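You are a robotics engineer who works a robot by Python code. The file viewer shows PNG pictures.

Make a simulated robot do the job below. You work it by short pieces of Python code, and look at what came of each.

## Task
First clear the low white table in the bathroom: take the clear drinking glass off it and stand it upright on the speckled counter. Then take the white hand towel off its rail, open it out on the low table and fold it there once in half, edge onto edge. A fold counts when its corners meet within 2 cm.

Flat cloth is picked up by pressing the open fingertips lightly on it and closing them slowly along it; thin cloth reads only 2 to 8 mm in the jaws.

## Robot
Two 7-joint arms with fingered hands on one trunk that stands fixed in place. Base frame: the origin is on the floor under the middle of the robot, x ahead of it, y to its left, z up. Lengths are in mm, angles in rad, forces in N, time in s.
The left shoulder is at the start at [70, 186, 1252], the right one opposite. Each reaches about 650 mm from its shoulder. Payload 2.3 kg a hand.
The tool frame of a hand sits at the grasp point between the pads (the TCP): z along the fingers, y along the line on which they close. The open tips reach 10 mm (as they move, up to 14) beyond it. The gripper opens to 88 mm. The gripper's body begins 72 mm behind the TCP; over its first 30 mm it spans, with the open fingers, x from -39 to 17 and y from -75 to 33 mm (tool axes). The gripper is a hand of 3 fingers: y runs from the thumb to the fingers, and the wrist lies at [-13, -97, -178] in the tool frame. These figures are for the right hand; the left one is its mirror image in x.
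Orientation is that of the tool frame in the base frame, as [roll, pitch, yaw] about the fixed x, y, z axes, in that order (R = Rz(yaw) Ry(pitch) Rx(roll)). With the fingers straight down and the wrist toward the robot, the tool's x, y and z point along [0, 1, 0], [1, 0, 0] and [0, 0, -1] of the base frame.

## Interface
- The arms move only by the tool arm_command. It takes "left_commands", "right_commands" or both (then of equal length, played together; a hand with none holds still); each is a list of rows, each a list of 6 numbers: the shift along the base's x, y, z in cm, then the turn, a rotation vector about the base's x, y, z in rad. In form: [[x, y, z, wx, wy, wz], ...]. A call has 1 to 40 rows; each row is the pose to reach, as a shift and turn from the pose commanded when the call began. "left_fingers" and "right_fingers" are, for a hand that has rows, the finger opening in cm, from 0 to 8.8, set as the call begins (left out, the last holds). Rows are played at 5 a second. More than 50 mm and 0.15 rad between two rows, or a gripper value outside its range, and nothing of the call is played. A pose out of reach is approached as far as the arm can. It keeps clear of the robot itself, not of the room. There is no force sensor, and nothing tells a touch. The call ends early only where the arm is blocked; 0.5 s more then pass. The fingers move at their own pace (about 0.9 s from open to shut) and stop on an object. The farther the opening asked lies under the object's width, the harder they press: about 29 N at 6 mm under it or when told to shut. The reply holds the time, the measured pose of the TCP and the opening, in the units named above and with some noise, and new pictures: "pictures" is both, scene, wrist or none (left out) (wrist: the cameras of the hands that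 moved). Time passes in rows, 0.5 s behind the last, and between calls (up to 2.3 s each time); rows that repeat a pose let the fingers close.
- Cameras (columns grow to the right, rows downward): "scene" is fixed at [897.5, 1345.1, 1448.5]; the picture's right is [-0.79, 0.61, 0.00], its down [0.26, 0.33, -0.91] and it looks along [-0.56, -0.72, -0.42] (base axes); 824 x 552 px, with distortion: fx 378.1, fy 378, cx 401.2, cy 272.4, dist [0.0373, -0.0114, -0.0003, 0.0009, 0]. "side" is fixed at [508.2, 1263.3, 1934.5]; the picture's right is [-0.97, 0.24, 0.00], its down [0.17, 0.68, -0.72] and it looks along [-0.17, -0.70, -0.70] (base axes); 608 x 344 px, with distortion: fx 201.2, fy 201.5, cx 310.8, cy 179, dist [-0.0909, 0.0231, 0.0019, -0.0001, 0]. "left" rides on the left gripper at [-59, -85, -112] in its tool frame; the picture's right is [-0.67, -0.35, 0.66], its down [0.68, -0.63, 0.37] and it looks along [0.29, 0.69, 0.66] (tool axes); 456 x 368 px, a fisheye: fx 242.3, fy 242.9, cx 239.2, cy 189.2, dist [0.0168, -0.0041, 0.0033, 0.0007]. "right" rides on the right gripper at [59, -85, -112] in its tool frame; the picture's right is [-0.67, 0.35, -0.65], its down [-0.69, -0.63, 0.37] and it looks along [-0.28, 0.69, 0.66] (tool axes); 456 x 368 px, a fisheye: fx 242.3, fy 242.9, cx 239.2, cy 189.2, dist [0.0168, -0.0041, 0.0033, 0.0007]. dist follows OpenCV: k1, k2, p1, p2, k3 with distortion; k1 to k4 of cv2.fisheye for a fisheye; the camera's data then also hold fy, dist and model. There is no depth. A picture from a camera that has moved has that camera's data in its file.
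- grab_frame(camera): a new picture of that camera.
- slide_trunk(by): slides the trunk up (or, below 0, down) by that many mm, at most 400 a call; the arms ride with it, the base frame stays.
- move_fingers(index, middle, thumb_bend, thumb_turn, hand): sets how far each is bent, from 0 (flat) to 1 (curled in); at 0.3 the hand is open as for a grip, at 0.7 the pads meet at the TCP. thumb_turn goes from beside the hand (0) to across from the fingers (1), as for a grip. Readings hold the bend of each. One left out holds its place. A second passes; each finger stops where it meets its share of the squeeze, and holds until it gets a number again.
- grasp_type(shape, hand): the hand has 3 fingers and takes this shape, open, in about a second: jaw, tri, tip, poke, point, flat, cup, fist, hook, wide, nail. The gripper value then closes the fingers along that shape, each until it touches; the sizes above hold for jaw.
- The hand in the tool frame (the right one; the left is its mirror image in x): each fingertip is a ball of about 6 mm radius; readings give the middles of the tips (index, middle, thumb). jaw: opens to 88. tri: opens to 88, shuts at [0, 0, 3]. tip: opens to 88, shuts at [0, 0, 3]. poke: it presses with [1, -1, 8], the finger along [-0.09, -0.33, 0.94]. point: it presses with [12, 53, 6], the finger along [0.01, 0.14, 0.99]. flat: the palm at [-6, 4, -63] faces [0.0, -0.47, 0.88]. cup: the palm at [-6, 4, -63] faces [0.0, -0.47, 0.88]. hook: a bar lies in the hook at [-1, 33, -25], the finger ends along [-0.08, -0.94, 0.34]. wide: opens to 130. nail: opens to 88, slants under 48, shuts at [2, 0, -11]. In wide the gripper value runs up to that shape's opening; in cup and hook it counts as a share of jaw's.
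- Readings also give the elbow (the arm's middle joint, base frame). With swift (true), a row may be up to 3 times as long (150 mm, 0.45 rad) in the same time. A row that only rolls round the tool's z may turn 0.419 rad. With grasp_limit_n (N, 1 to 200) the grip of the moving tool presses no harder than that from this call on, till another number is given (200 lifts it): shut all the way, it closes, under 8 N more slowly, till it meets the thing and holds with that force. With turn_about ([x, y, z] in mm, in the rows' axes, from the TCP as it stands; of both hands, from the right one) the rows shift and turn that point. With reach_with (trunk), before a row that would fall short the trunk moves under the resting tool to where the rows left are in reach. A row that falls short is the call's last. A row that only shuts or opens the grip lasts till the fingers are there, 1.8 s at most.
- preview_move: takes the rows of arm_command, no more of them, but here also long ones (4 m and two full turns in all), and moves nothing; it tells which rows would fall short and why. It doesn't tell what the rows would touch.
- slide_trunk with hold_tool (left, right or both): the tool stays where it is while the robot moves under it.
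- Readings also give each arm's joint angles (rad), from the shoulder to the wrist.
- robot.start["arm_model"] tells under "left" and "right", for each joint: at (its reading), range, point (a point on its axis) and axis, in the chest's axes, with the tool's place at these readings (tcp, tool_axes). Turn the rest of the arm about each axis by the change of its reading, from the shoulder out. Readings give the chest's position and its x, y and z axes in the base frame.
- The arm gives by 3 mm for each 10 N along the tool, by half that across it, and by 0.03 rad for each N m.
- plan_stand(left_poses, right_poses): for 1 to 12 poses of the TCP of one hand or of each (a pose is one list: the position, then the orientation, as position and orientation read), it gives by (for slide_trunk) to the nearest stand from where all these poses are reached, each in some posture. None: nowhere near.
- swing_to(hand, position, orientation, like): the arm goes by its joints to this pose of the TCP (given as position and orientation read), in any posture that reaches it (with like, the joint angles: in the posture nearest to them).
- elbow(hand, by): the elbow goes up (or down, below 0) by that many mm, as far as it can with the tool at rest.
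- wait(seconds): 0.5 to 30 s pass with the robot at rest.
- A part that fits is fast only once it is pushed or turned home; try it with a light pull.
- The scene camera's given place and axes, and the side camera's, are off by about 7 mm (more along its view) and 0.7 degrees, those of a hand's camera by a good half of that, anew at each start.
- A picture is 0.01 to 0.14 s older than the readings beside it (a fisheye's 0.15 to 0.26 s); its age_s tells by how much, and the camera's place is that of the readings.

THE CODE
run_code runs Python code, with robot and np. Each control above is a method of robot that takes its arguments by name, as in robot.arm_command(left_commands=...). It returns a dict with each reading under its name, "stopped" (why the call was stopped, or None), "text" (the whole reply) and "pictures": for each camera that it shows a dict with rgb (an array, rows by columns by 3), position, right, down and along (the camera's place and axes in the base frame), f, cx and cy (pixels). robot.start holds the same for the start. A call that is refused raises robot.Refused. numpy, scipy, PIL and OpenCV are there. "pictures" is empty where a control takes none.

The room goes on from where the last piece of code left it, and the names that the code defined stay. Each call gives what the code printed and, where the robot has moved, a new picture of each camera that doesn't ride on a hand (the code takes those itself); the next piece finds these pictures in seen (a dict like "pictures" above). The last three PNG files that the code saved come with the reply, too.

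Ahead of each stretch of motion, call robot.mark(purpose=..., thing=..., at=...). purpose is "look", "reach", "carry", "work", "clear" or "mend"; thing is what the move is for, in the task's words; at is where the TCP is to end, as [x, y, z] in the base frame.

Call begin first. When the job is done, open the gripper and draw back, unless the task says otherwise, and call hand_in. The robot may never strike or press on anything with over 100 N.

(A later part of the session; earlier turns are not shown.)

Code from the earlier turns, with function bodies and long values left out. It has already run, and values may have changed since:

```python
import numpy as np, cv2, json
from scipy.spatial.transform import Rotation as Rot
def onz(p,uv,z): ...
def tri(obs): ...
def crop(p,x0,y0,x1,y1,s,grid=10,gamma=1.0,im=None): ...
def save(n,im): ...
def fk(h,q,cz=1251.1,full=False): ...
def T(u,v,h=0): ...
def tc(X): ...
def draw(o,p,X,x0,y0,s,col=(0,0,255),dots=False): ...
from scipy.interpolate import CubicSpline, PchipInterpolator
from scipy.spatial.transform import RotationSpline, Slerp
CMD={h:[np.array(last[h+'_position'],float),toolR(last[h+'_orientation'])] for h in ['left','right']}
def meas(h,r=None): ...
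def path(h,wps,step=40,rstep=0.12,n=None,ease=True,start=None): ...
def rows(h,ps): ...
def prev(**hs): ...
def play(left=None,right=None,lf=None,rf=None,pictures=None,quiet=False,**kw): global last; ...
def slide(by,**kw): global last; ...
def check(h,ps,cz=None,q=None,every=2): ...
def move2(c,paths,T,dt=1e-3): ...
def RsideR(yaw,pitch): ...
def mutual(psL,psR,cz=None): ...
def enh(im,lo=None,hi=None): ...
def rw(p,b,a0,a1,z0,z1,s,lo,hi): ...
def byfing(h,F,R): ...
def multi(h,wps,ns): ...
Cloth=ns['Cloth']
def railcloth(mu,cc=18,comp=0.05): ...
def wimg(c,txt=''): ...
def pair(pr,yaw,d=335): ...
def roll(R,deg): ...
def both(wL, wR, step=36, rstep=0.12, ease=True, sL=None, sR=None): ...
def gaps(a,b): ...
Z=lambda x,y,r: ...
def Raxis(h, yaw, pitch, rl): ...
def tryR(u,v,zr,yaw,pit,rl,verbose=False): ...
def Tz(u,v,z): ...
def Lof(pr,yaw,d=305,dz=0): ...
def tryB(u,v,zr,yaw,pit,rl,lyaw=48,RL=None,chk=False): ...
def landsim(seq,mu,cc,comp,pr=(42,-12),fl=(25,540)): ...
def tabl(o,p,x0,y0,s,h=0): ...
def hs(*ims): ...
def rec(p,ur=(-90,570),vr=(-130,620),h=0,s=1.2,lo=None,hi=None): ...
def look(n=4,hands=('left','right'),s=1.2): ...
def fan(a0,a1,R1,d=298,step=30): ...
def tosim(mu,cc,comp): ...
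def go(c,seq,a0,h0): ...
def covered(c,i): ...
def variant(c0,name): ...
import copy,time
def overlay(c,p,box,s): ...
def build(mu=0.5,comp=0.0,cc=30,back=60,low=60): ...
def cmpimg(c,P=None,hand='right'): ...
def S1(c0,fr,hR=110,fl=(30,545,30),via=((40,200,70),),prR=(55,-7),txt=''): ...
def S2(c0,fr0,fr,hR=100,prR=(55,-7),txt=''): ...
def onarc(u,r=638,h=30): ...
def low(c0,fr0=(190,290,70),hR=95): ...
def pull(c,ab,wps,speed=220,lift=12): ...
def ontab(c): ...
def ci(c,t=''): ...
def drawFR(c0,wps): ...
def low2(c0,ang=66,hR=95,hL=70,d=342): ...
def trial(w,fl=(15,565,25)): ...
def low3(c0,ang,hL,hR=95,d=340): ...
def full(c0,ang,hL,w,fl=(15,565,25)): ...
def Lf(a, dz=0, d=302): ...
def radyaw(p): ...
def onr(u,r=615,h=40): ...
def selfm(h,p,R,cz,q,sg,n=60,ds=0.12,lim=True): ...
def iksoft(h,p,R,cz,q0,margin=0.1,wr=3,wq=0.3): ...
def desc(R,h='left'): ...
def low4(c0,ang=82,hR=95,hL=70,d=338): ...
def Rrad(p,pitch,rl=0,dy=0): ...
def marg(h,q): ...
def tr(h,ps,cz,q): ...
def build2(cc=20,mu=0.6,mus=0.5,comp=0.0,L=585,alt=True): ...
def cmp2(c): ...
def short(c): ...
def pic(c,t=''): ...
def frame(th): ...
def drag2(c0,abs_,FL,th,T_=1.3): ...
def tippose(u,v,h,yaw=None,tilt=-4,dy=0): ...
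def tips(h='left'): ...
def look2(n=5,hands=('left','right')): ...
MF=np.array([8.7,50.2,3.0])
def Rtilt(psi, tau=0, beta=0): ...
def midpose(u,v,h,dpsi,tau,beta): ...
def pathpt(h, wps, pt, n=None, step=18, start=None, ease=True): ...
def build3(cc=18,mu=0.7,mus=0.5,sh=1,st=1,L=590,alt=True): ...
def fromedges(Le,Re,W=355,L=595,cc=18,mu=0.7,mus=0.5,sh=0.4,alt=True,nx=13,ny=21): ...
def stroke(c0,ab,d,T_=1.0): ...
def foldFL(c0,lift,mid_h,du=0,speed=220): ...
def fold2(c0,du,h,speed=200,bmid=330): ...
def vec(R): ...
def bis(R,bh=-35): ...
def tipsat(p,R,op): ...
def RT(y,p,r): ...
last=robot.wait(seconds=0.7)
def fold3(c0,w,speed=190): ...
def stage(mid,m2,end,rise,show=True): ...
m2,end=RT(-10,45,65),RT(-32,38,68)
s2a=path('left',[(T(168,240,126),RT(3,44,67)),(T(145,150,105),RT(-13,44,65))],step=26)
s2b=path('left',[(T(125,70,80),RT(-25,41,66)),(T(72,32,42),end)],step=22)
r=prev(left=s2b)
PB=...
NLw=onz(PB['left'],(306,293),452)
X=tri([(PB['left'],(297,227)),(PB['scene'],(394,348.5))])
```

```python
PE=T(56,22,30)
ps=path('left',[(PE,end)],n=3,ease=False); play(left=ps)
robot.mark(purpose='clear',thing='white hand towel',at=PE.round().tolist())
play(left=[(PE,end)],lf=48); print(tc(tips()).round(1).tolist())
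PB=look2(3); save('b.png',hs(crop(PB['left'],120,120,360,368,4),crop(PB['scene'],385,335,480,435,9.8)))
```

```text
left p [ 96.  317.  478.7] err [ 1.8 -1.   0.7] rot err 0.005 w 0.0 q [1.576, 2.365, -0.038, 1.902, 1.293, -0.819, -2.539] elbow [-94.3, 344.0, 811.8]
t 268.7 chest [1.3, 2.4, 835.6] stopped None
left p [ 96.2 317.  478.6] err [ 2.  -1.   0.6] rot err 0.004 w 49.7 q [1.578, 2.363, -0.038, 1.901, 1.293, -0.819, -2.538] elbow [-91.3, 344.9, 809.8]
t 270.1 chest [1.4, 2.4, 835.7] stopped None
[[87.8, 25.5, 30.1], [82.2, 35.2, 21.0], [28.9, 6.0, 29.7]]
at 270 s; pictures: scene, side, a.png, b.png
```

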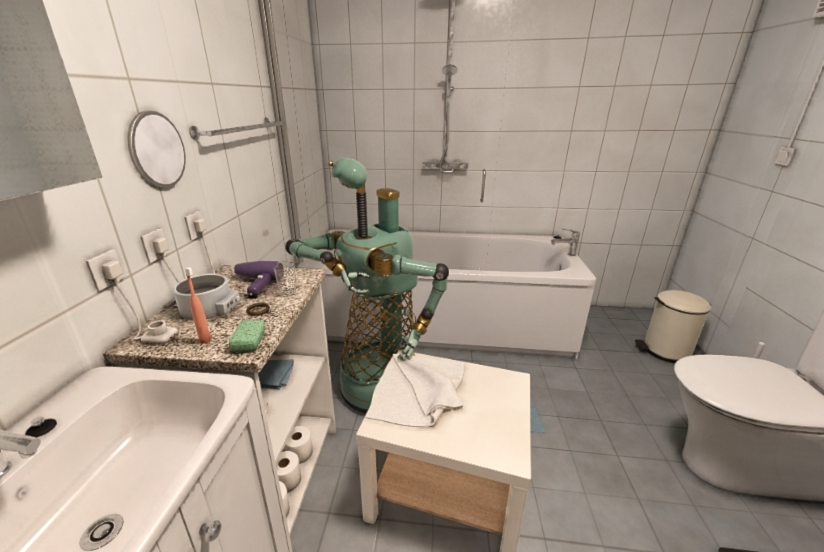

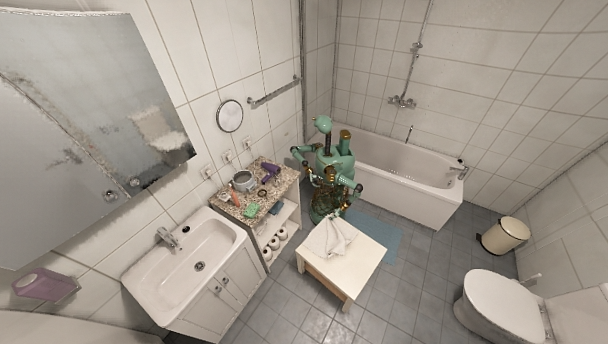

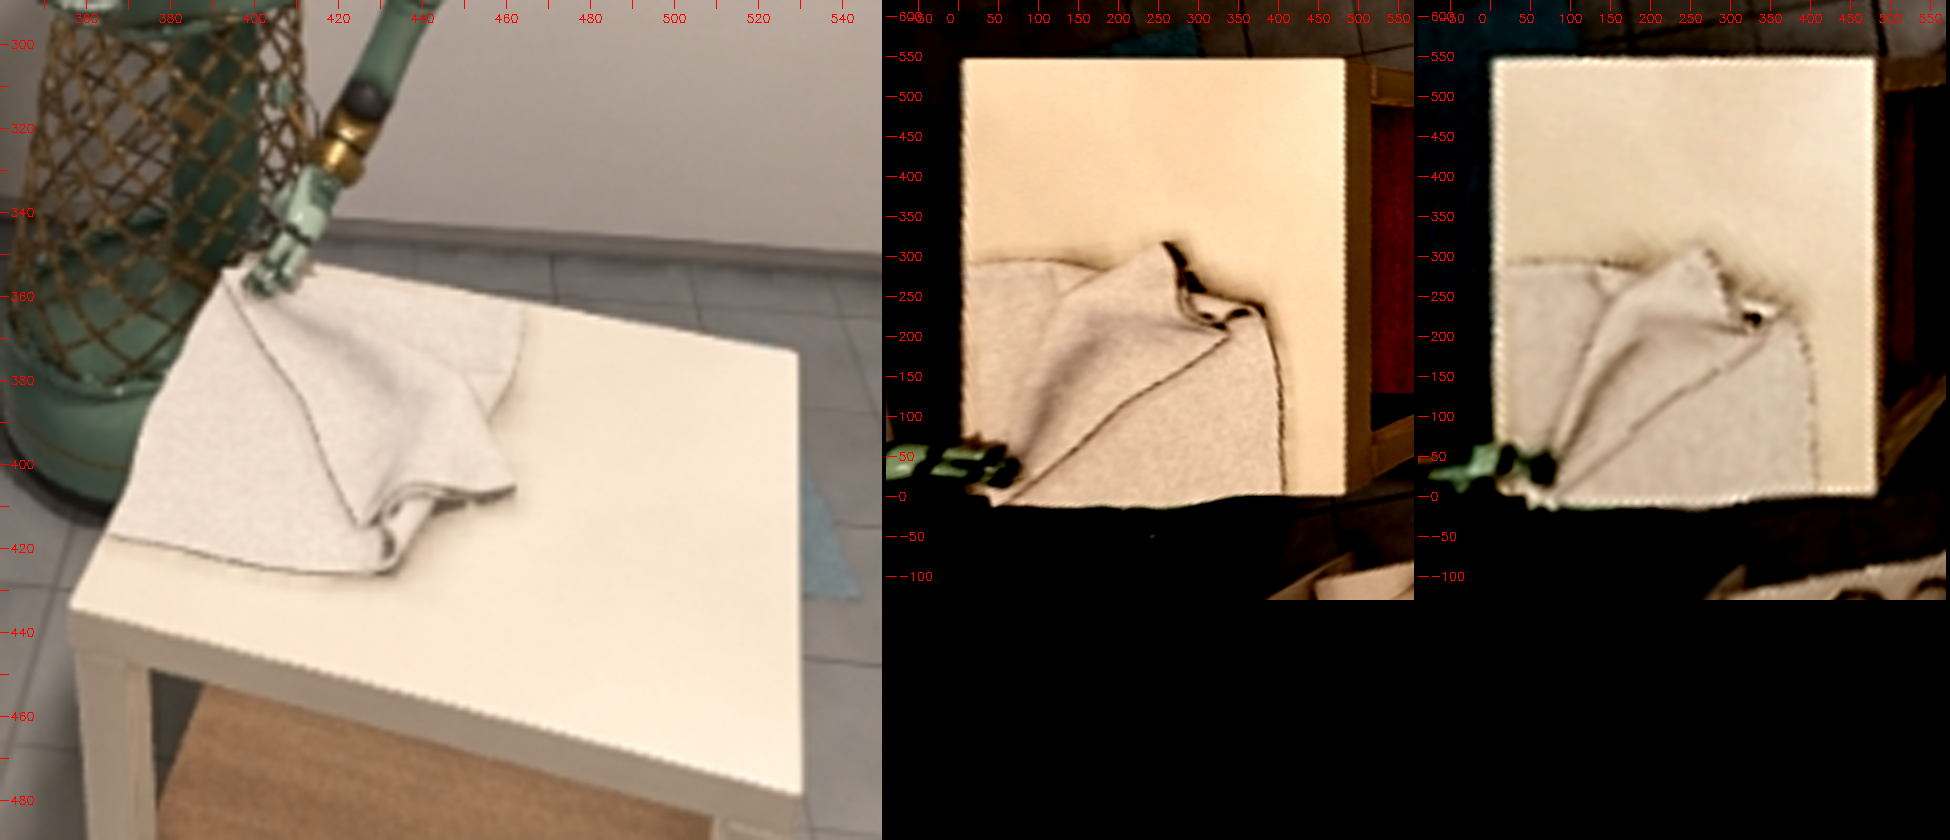

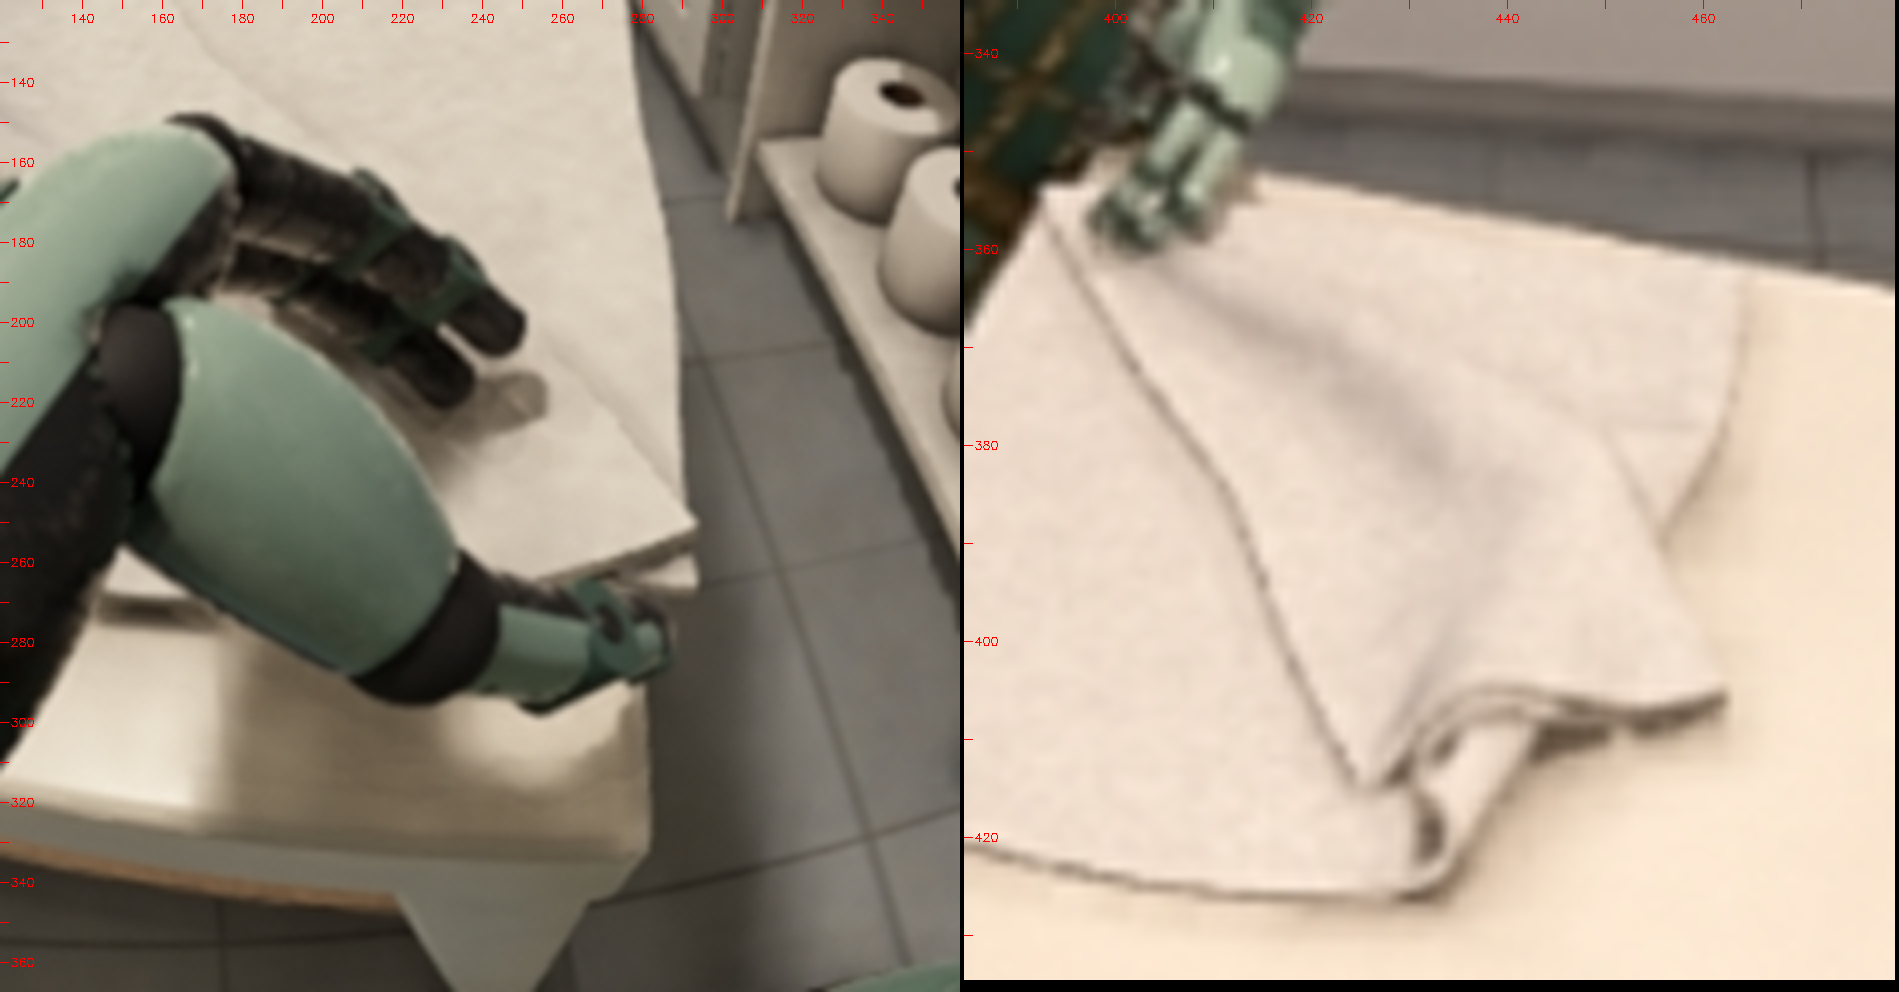

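```python
cz=last['chest position'][2]; q0=np.array(last['left_joint angles']); p0,R0=CMD['left']
print('FL',tc(onz(PB['left'],(294,250),457)),'NL',tc(onz(PB['left'],(294,266),452)))
print('FR',tc(onz(PB['scene'],(424.8,414.6),457)),'far edge',[tc(onz(PB['scene'],x,456)).round(0).tolist() for x in [(420.5,407),(416,396),(411,384),(402,372)]])
def mp(u,v,h,psi,tau=0,beta=8):
    x=T(u,v,h); R=Rtilt(psi+34.7,tau,beta); return (x-R@MF,R)
for psi in (35,50,65):
    Pc=mp(283,188,60,psi); sl=Slerp([0,1],Rot.from_matrix([R0,Pc[1]]))
    psA=path('left',[(p0+[0,0,40],sl(0.05).as_matrix()),(T(150,95,95),sl(0.55).as_matrix()),Pc],step=36)
    S=[mp(283,188,13,psi),mp(325,115,13,psi-10),mp(347,30,13,psi-20)]; psS=pathpt('left',S,MF,step=25,start=Pc)
    o,E=tr('left',psA+psS,cz,q0); print(psi,len(psA),'E %.0f dq %.2f'%(E,max(b for a,b in o)),o[len(psA)-1][0].round(2).tolist(),o[-1][0].round(2).tolist(),min(mutual(psA+psS,[tuple(CMD['right'])]*len(o))))
    print('   ',robot.preview_move(left_commands=rows('left',psA+psS))['text'][:160])
```

```text
FL [60.3 -9.4  9. ] NL [49.8 -9.2  4. ]
FR [342.6 201.    9. ] far edge [[312.0, 178.0, 8.0], [264.0, 149.0, 8.0], [208.0, 114.0, 8.0], [151.0, 61.0, 8.0]]
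35 10 E 69 dq 0.36 [-0.56, 2.06, 2.14, 1.73, 2.83, -0.26, -2.91] [-0.84, 2.23, 2.54, 1.89, 2.83, -0.42, -2.97] 129
    every row is in reach
left fingertips at the last pose, as now bent (base frame): [[328.0, 466.0, 463.0], [318.0, 475.0, 463.0], [285.0, 423.0, 472.0]]
50 10 E 74 dq 0.62 [-0.96, 2.26, 2.34, 1.72, 2.83, -0.24, -2.38] [-1.12, 2.54, 2.54, 1.89, 2.83, -0.49, -2.39] 124
    every row is in reach
left fingertips at the last pose, as now bent (base frame): [[335.0, 466.0, 463.0], [322.0, 472.0, 463.0], [304.0, 413.0, 472.0]]
65 11 E 138 dq 0.40 [0.33, 1.9, 1.5, 1.63, 2.83, -0.18, -2.97] [-0.64, 1.86, 2.54, 1.75, 2.83, -0.37, -2.97] 119
    every row is in reach
left fingertips at the last pose, as now bent (base frame): [[341.0, 468.0, 463.0], [327.0, 470.0, 463.0], [325.0, 409.0, 472.0]]
at 270 s; pictures: scene, side
```

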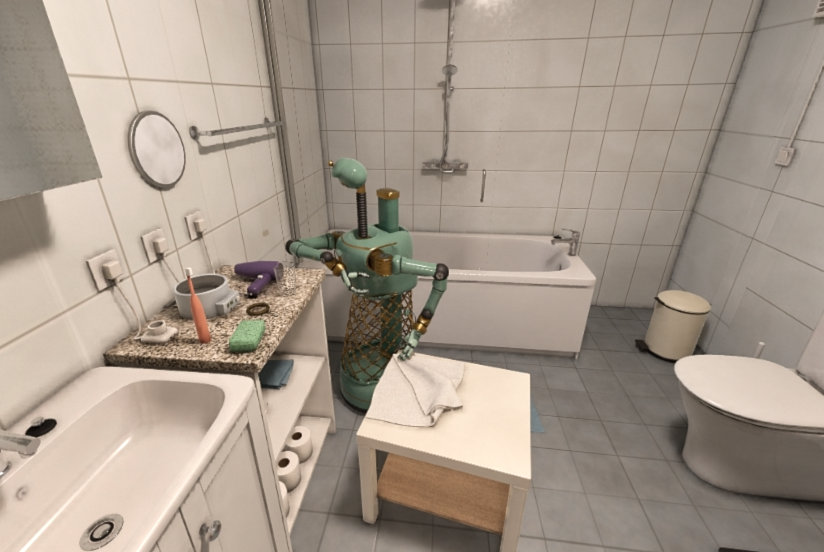

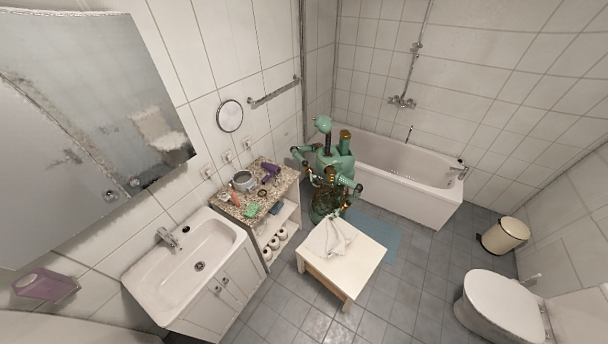

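```python
psi=50; Pc=mp(283,188,60,psi); sl=Slerp([0,1],Rot.from_matrix([R0,Pc[1]]))
psA=path('left',[(p0+[0,0,40],sl(0.05).as_matrix()),(T(150,95,95),sl(0.55).as_matrix()),Pc],step=34)
robot.mark(purpose='reach',thing='white hand towel',at=mp(283,188,13,psi)[0].round().tolist())
play(left=psA); print(tc(tips()).round(1).tolist(),last['left_fingertips'])
PB=look2(4); save('b.png',hs(crop(PB['left'],100,60,400,368,3.2),crop(PB['right'],150,30,310,240,4.6)))
```

```text
left p [192.9 531.3 517.1] err [ 2.5 -2.5 -0.9] rot err 0.005 w 49.8 q [-0.958, 2.267, 2.34, 1.747, 2.878, -0.265, -2.412] elbow [192.3, 372.3, 900.8]
t 272.9 chest [2.7, 3.4, 837.9] stopped None
[[281.7, 160.4, 61.0], [270.1, 168.9, 61.9], [238.5, 117.0, 70.3]] [[-5.3, 30.4, 4.1], [9.0, 29.3, 3.3], [-0.2, -31.4, 3.0]]
at 273 s; pictures: scene, side, a.png, b.png
```

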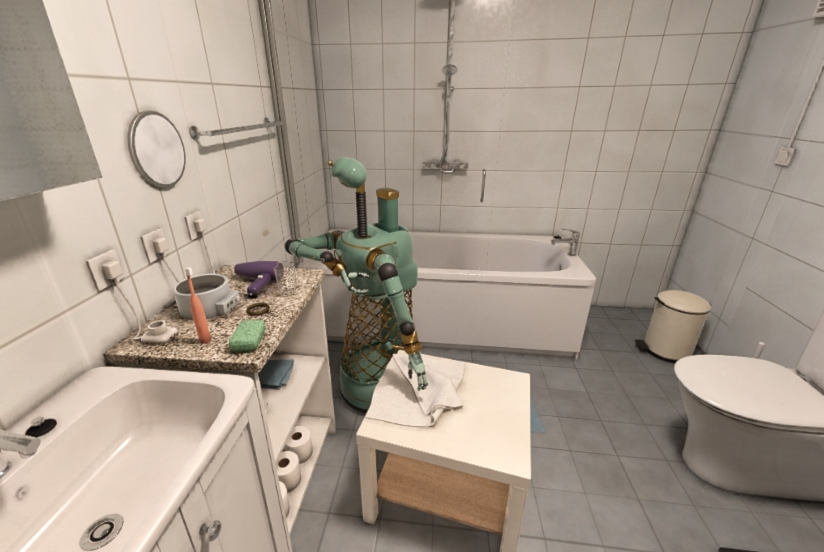

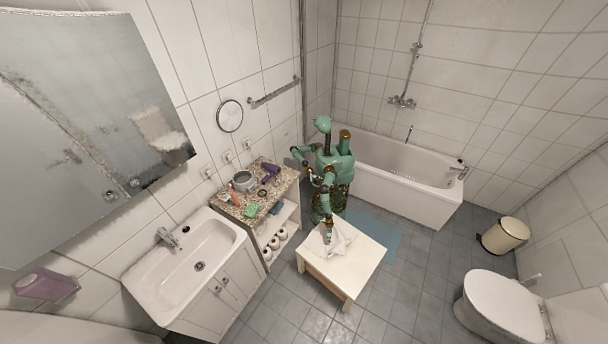

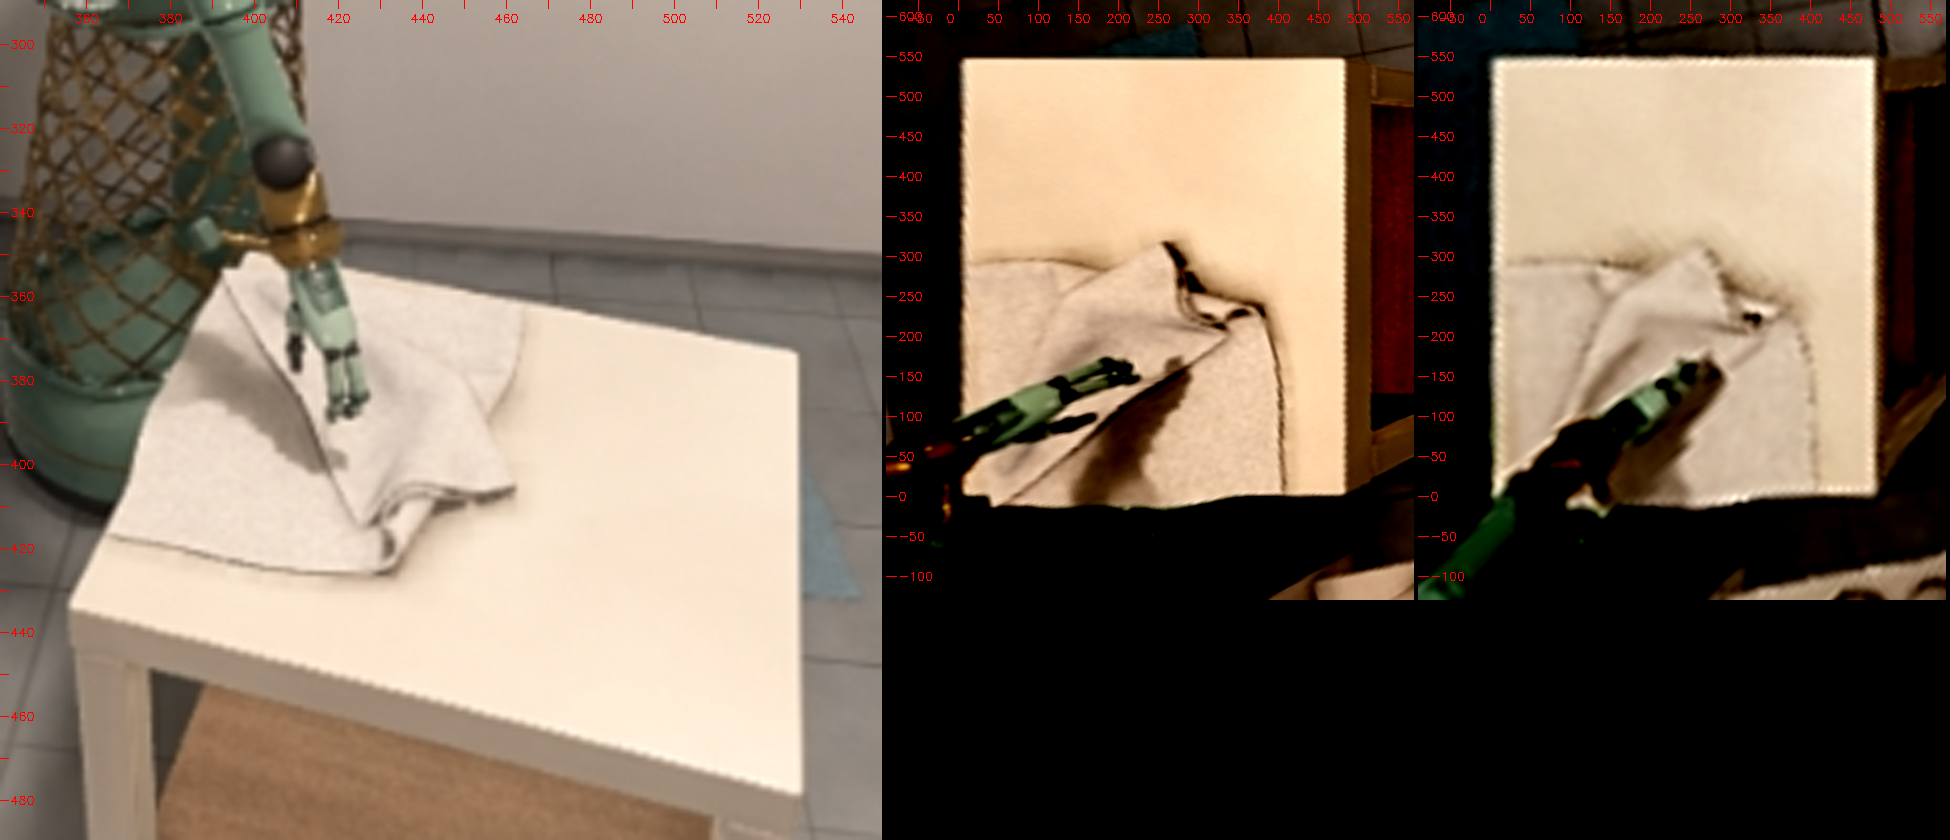

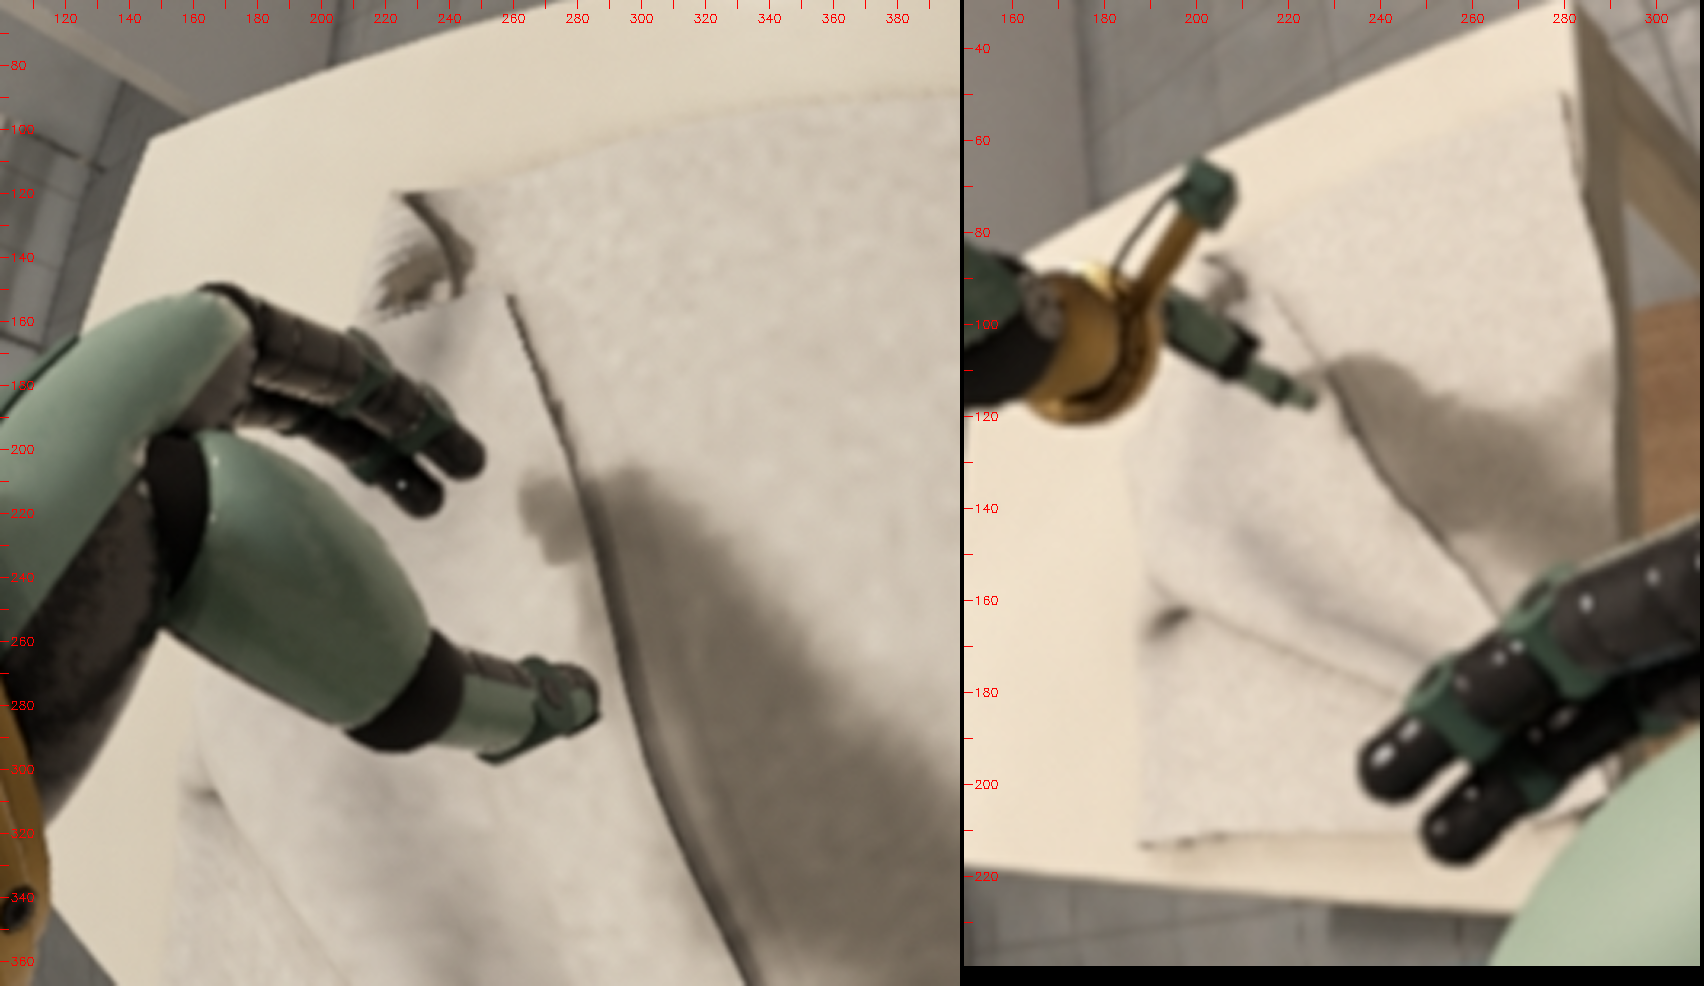

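```python
def buildG(alt,mus=0.5,cc=15):
    Re=[(0,407,5),(300,382,303),(605,345,604)]; Le=[(0,50,-9),(300,28,290),(605,-9,590)]
    c=Cloth(357,605,17,28,c=cc,mu=0.7,mus=mus,alt=alt); c.sh=0.4; c.th=5
    Le=np.array(Le,float);Re=np.array(Re,float); l=PchipInterpolator(Le[:,0],Le[:,1:])(c.m[:,1]); r=PchipInterpolator(Re[:,0],Re[:,1:])(c.m[:,1]); t=(c.m[:,0]/357)[:,None]
    c.x=np.c_[l*(1-t)+r*t,np.full(len(t),2.)]; c.drag=8
    fx=np.where((c.m[:,1]<215)&(np.arange(len(t))%3==0)&(c.x[:,1]>5))[0]
    idx=[c.near(0,605),c.near(357,605),c.near(357,448),c.near(357,291)]; c.grab(np.r_[idx,fx]); stay=lambda n:[[c.x[i].copy()]*n for i in fx]
    a3=c.x[idx[2]].copy(); a2=c.x[idx[3]].copy()
    move2(c,[[[40,520,150],[160,330,140],[140,130,105]],[[345,585,70],[355,500,90],[375,340,25]],[a3,a3+[-8,-3,0],[310,432,8]],[a2,a2,a2+[-6,0,0]]]+stay(3),2.6)
    move2(c,[[[100,60,60],[60,-9,9]],[[358,268,40],[343,201,9]],[[290,375,14],[268,320,8]],[[362,258,35],[338,214,14]]]+stay(2),1.4)
    c.run(0.2); c.drop(0.5); c.drag=5; return c
t0=time.time(); CG=[buildG(False),buildG(True)]; print(time.time()-t0)
for c in CG: print(c.x[c.I[-1,9:]].round().astype(int).tolist())
save('a.png',hs(*[x for c in CG for x in (overlay(c,PB['scene'],(360,335,480,440),4),c.img(sc=0.6))]))
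```

```text
18.673243761062622
[[387, 207, 20], [374, 217, 36], [353, 212, 42], [336, 197, 38], [346, 216, 31], [324, 214, 34], [321, 225, 15], [310, 243, 9], [301, 264, 7], [292, 284, 7], [285, 298, 23], [278, 300, 45], [285, 290, 64], [305, 280, 63], [321, 266, 55], [336, 252, 48], [333, 245, 27], [338, 234, 8], [353, 217, 9]]
[[371, 183, 10], [350, 183, 2], [348, 205, 5], [345, 224, 17], [327, 212, 10], [323, 233, 3], [314, 254, 2], [298, 270, 2], [284, 287, 2], [265, 276, 7], [250, 293, 7], [233, 307, 6], [251, 294, 9], [269, 282, 14], [287, 270, 19], [305, 256, 22], [319, 240, 15], [329, 225, 2], [341, 206, 2]]
at 273 s; pictures: a.png
```

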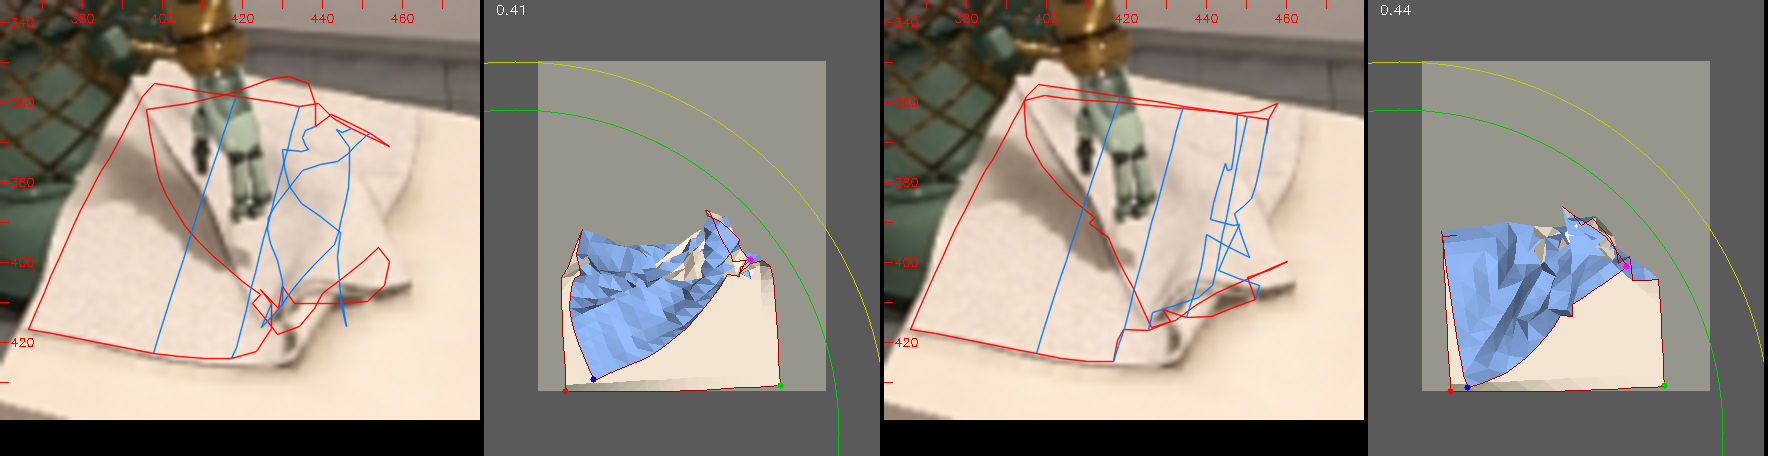

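```python
robot.mark(purpose='mend',thing='white hand towel',at=T(263,302,14).round().tolist())
slide(-140,hold_tool='left')
cz=last['chest position'][2]; q0=np.array(last['left_joint angles']); p,R=fk('left',q0,cz)
for sg in (1,-1): print([(a.round(2).tolist(),b.round(0).tolist()) for a,b in selfm('left',p,R,cz,q0,sg,n=30)[2::5]])
```

```text
left p [192.7 531.5 517.2] err [ 2.3 -2.3 -0.8] rot err 0.006 w 49.8 q [-0.272, 2.569, 1.993, 1.916, 2.382, 0.136, -2.147] elbow [127.2, 325.4, 868.9]
right p [156.2 182.3 630.2] err [1.4 1.1 0.2] rot err 0.008 w 45.6 q [1.655, 0.096, 1.592, 2.037, -1.405, -0.564, 2.096] elbow [298.6, -183.9, 717.4]
t 275.8 chest [2.5, 3.3, 697.5] stopped None
[([-0.21, 2.55, 2.0, 1.92, 2.12, 0.18, -1.92], [117.0, 331.0, 870.0]), ([0.02, 2.46, 2.03, 1.92, 1.72, 0.39, -1.65], [77.0, 346.0, 862.0]), ([0.42, 2.32, 2.0, 1.92, 1.48, 0.74, -1.63], [22.0, 368.0, 830.0]), ([0.86, 2.2, 1.9, 1.92, 1.32, 1.06, -1.7], [-15.0, 383.0, 779.0]), ([1.33, 2.14, 1.72, 1.92, 1.17, 1.33, -1.8], [-30.0, 391.0, 725.0]), ([1.8, 2.13, 1.51, 1.92, 1.02, 1.57, -1.92], [-28.0, 392.0, 673.0])]
[([-0.31, 2.58, 1.99, 1.92, 2.64, 0.11, -2.39], [135.0, 325.0, 869.0]), ([-0.36, 2.6, 1.98, 1.92, 3.08, 0.1, -2.8], [143.0, 322.0, 868.0]), ([-0.4, 2.62, 1.97, 1.92, 3.52, 0.11, -3.21], [151.0, 319.0, 867.0]), ([-0.46, 2.64, 1.95, 1.92, 3.95, 0.14, -3.61], [162.0, 315.0, 865.0]), ([-0.59, 2.68, 1.92, 1.92, 4.39, 0.26, -3.97], [186.0, 306.0, 856.0]), ([-0.91, 2.77, 1.81, 1.92, 4.71, 0.58, -4.09], [235.0, 290.0, 820.0])]
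at 276 s; pictures: scene, side
```

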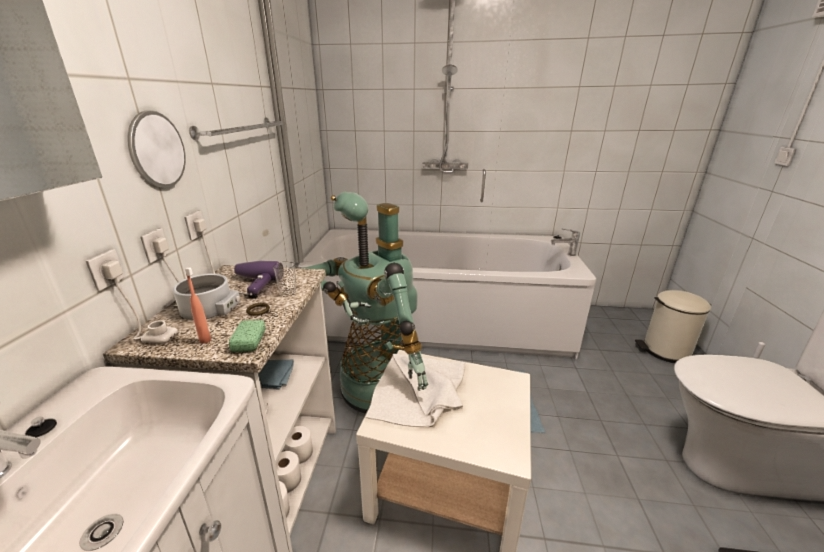

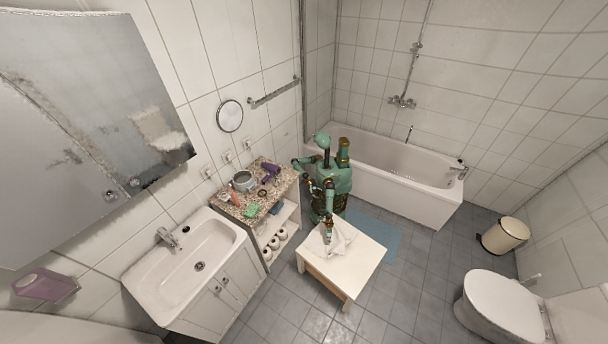

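```python
RF=Rtilt(73+34.7,0,10); PH=T(264,306,62)
ps=path('left',[(PH,RF)],step=30); o,E=tr('left',ps,cz,q0); print(E,o[-1][0].round(2).tolist()); r=prev(left=ps)
if 'every row is in reach' in r['text']:
    play(left=ps,lf=42); PB=look2(4); save('b.png',hs(crop(PB['left'],120,80,400,368,3.4),crop(PB['scene'],405,365,480,435,13)))
    print(last['left_fingertips'])
```

```text
0.1310131076925003 [0.04, 1.97, 1.82, 0.84, 2.51, 0.77, -2.42]
every row is in reach
left fingertips at the last pose, as now bent (base frame): [[101.0, 698.0, 500.0], [88.0, 693.0, 501.0], [115.0, 639.0, 511.0]]
left p [104.4 668.1 508. ] err [ 0.9 -1.7 -2. ] rot err 0.003 w 41.6 q [0.093, 2.004, 1.81, 0.904, 2.445, 0.761, -2.372] elbow [69.2, 404.0, 770.0]
t 277.5 chest [2.8, 2.1, 695.2] stopped None
[[-5.6, 27.1, 3.1], [8.9, 27.1, 2.7], [-0.4, -28.2, 3.8]]
at 278 s; pictures: scene, side, a.png, b.png
```

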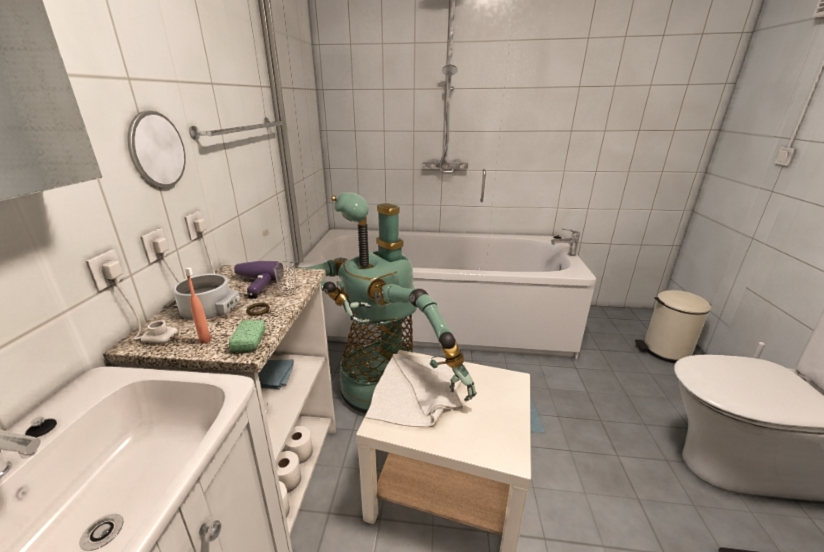

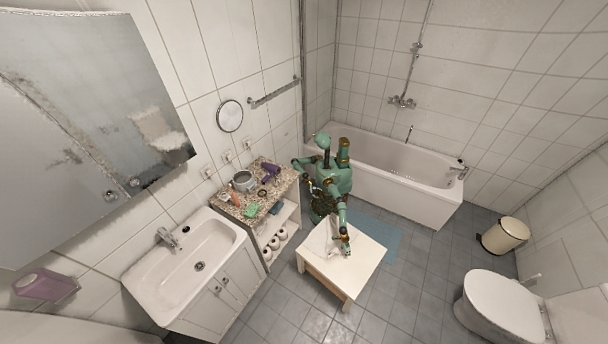

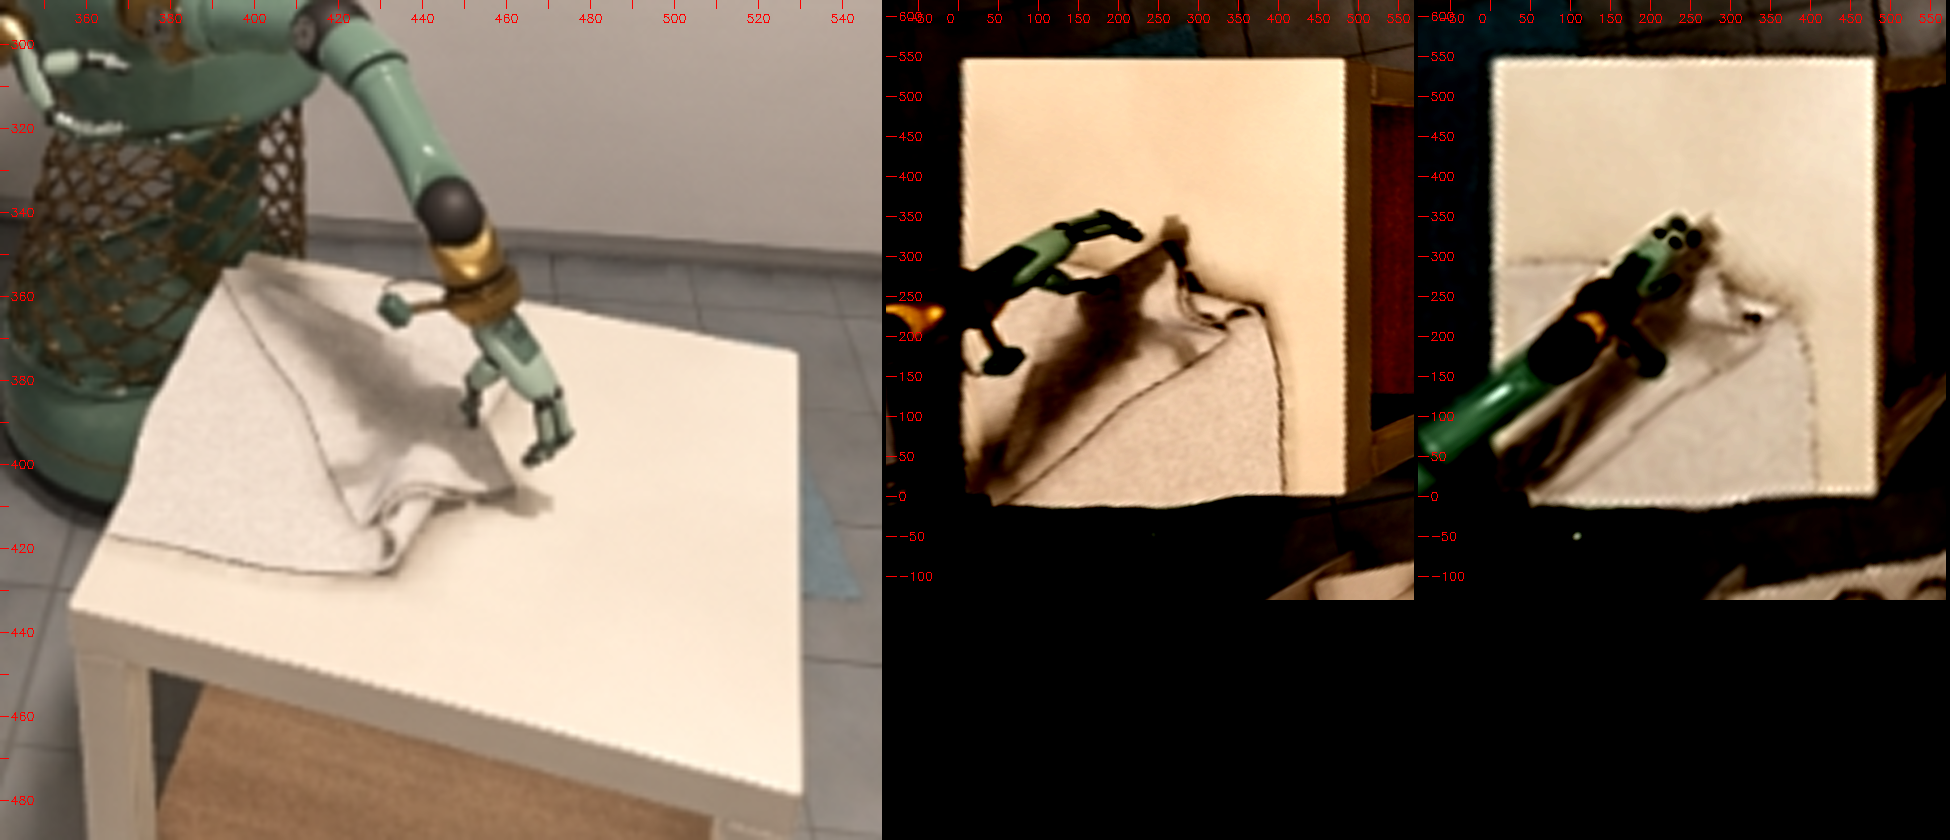

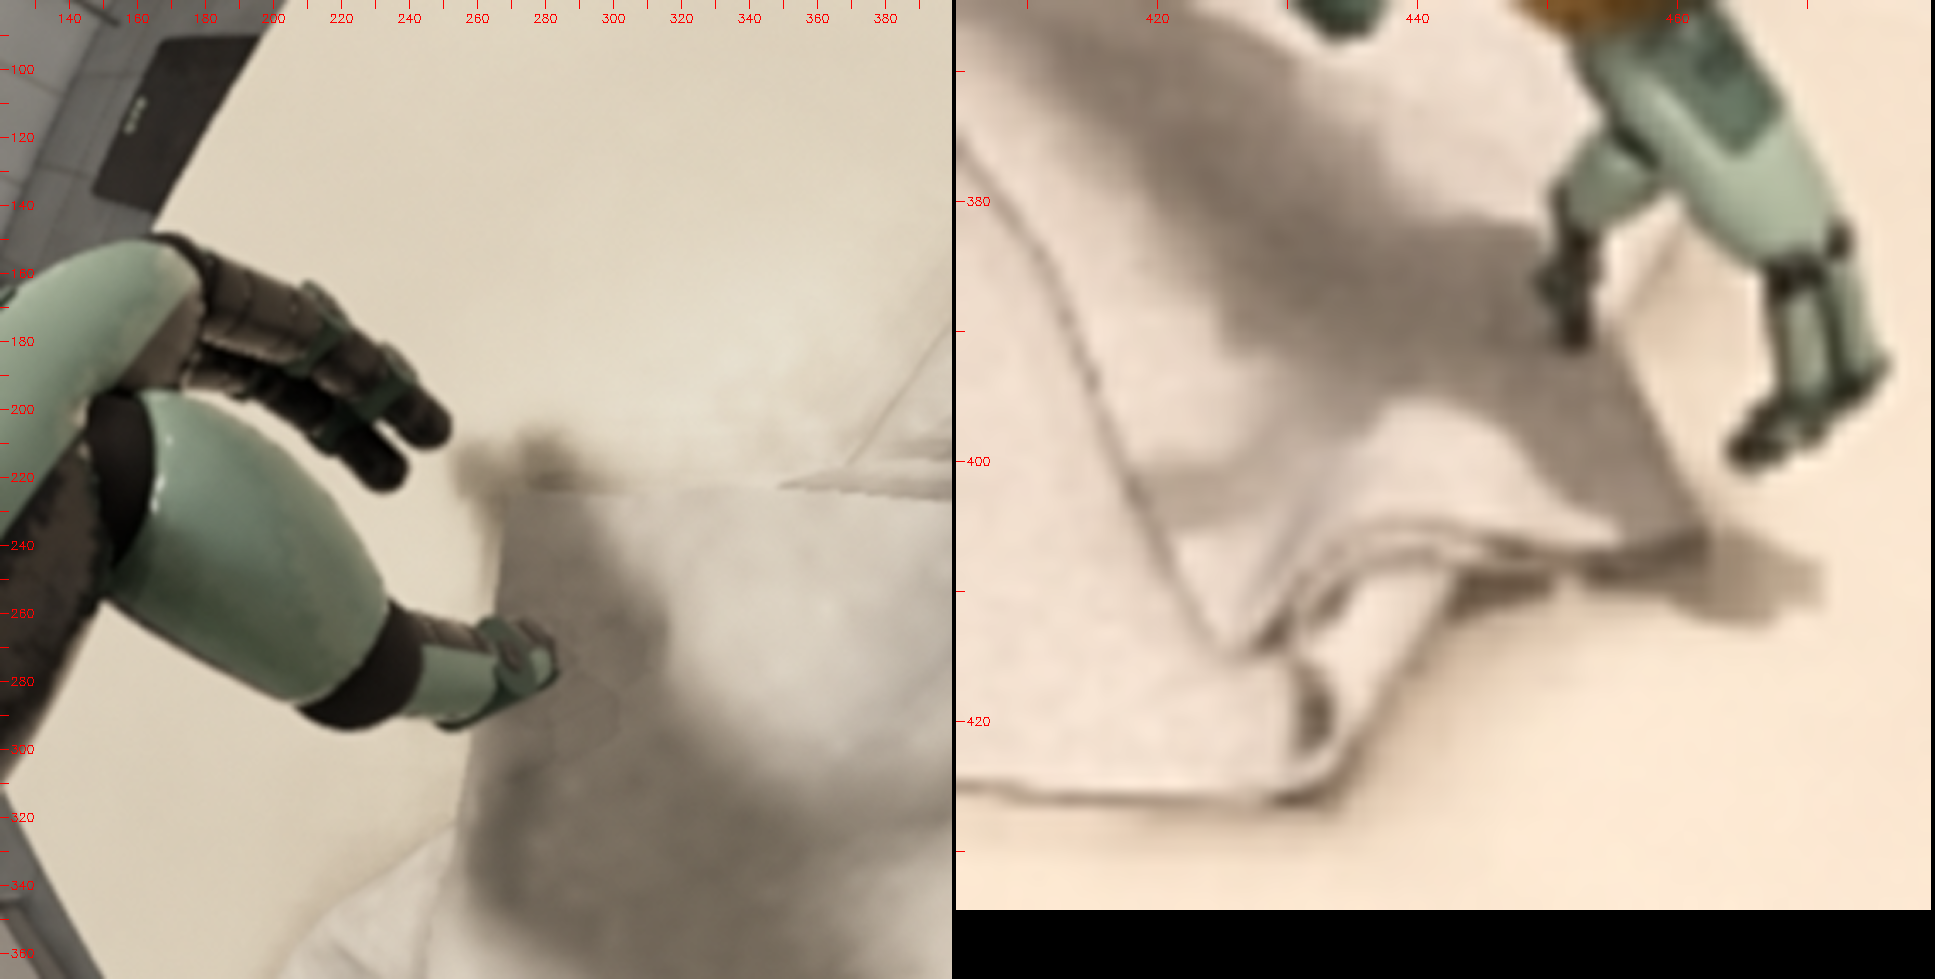

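```python
X=tri([(PB['left'],(269,222.5)),(PB['scene'],(462.0,405.2))]); print('apex',tc(X[0]),X[1])
for h in (10,18): print(h,[tc(onz(PB['left'],x,448+h)).round(0).tolist() for x in [(254,322),(215,358),(368,217),(400,172),(348,223),(320,223)]])
print(tc(tips()).round(1).tolist())
o=np.ascontiguousarray(crop(PB['left'],200,160,456,368,4))
for h,col in ((7,(255,0,0)),(18,(0,0,255))):
    draw(o,PB['left'],np.array([T(272,333,h),T(264,306,h),T(256,280,h)]),200,160,4,col,dots=True)
save('a.png',o)
```

```text
apex [270.8 320.7  21.3] [array([ 4.1, -0. ]), array([ 0.8, -0.6])]
10 [[188.0, 288.0, 10.0], [124.0, 295.0, 10.0], [314.0, 261.0, 10.0], [354.0, 256.0, 10.0], [302.0, 272.0, 10.0], [290.0, 291.0, 10.0]]
18 [[193.0, 286.0, 18.0], [131.0, 292.0, 18.0], [313.0, 260.0, 18.0], [352.0, 255.0, 18.0], [302.0, 270.0, 18.0], [291.0, 288.0, 18.0]]
[[276.8, 327.4, 52.3], [262.9, 331.8, 52.7], [255.8, 276.8, 61.1]]
at 278 s; pictures: a.png
```

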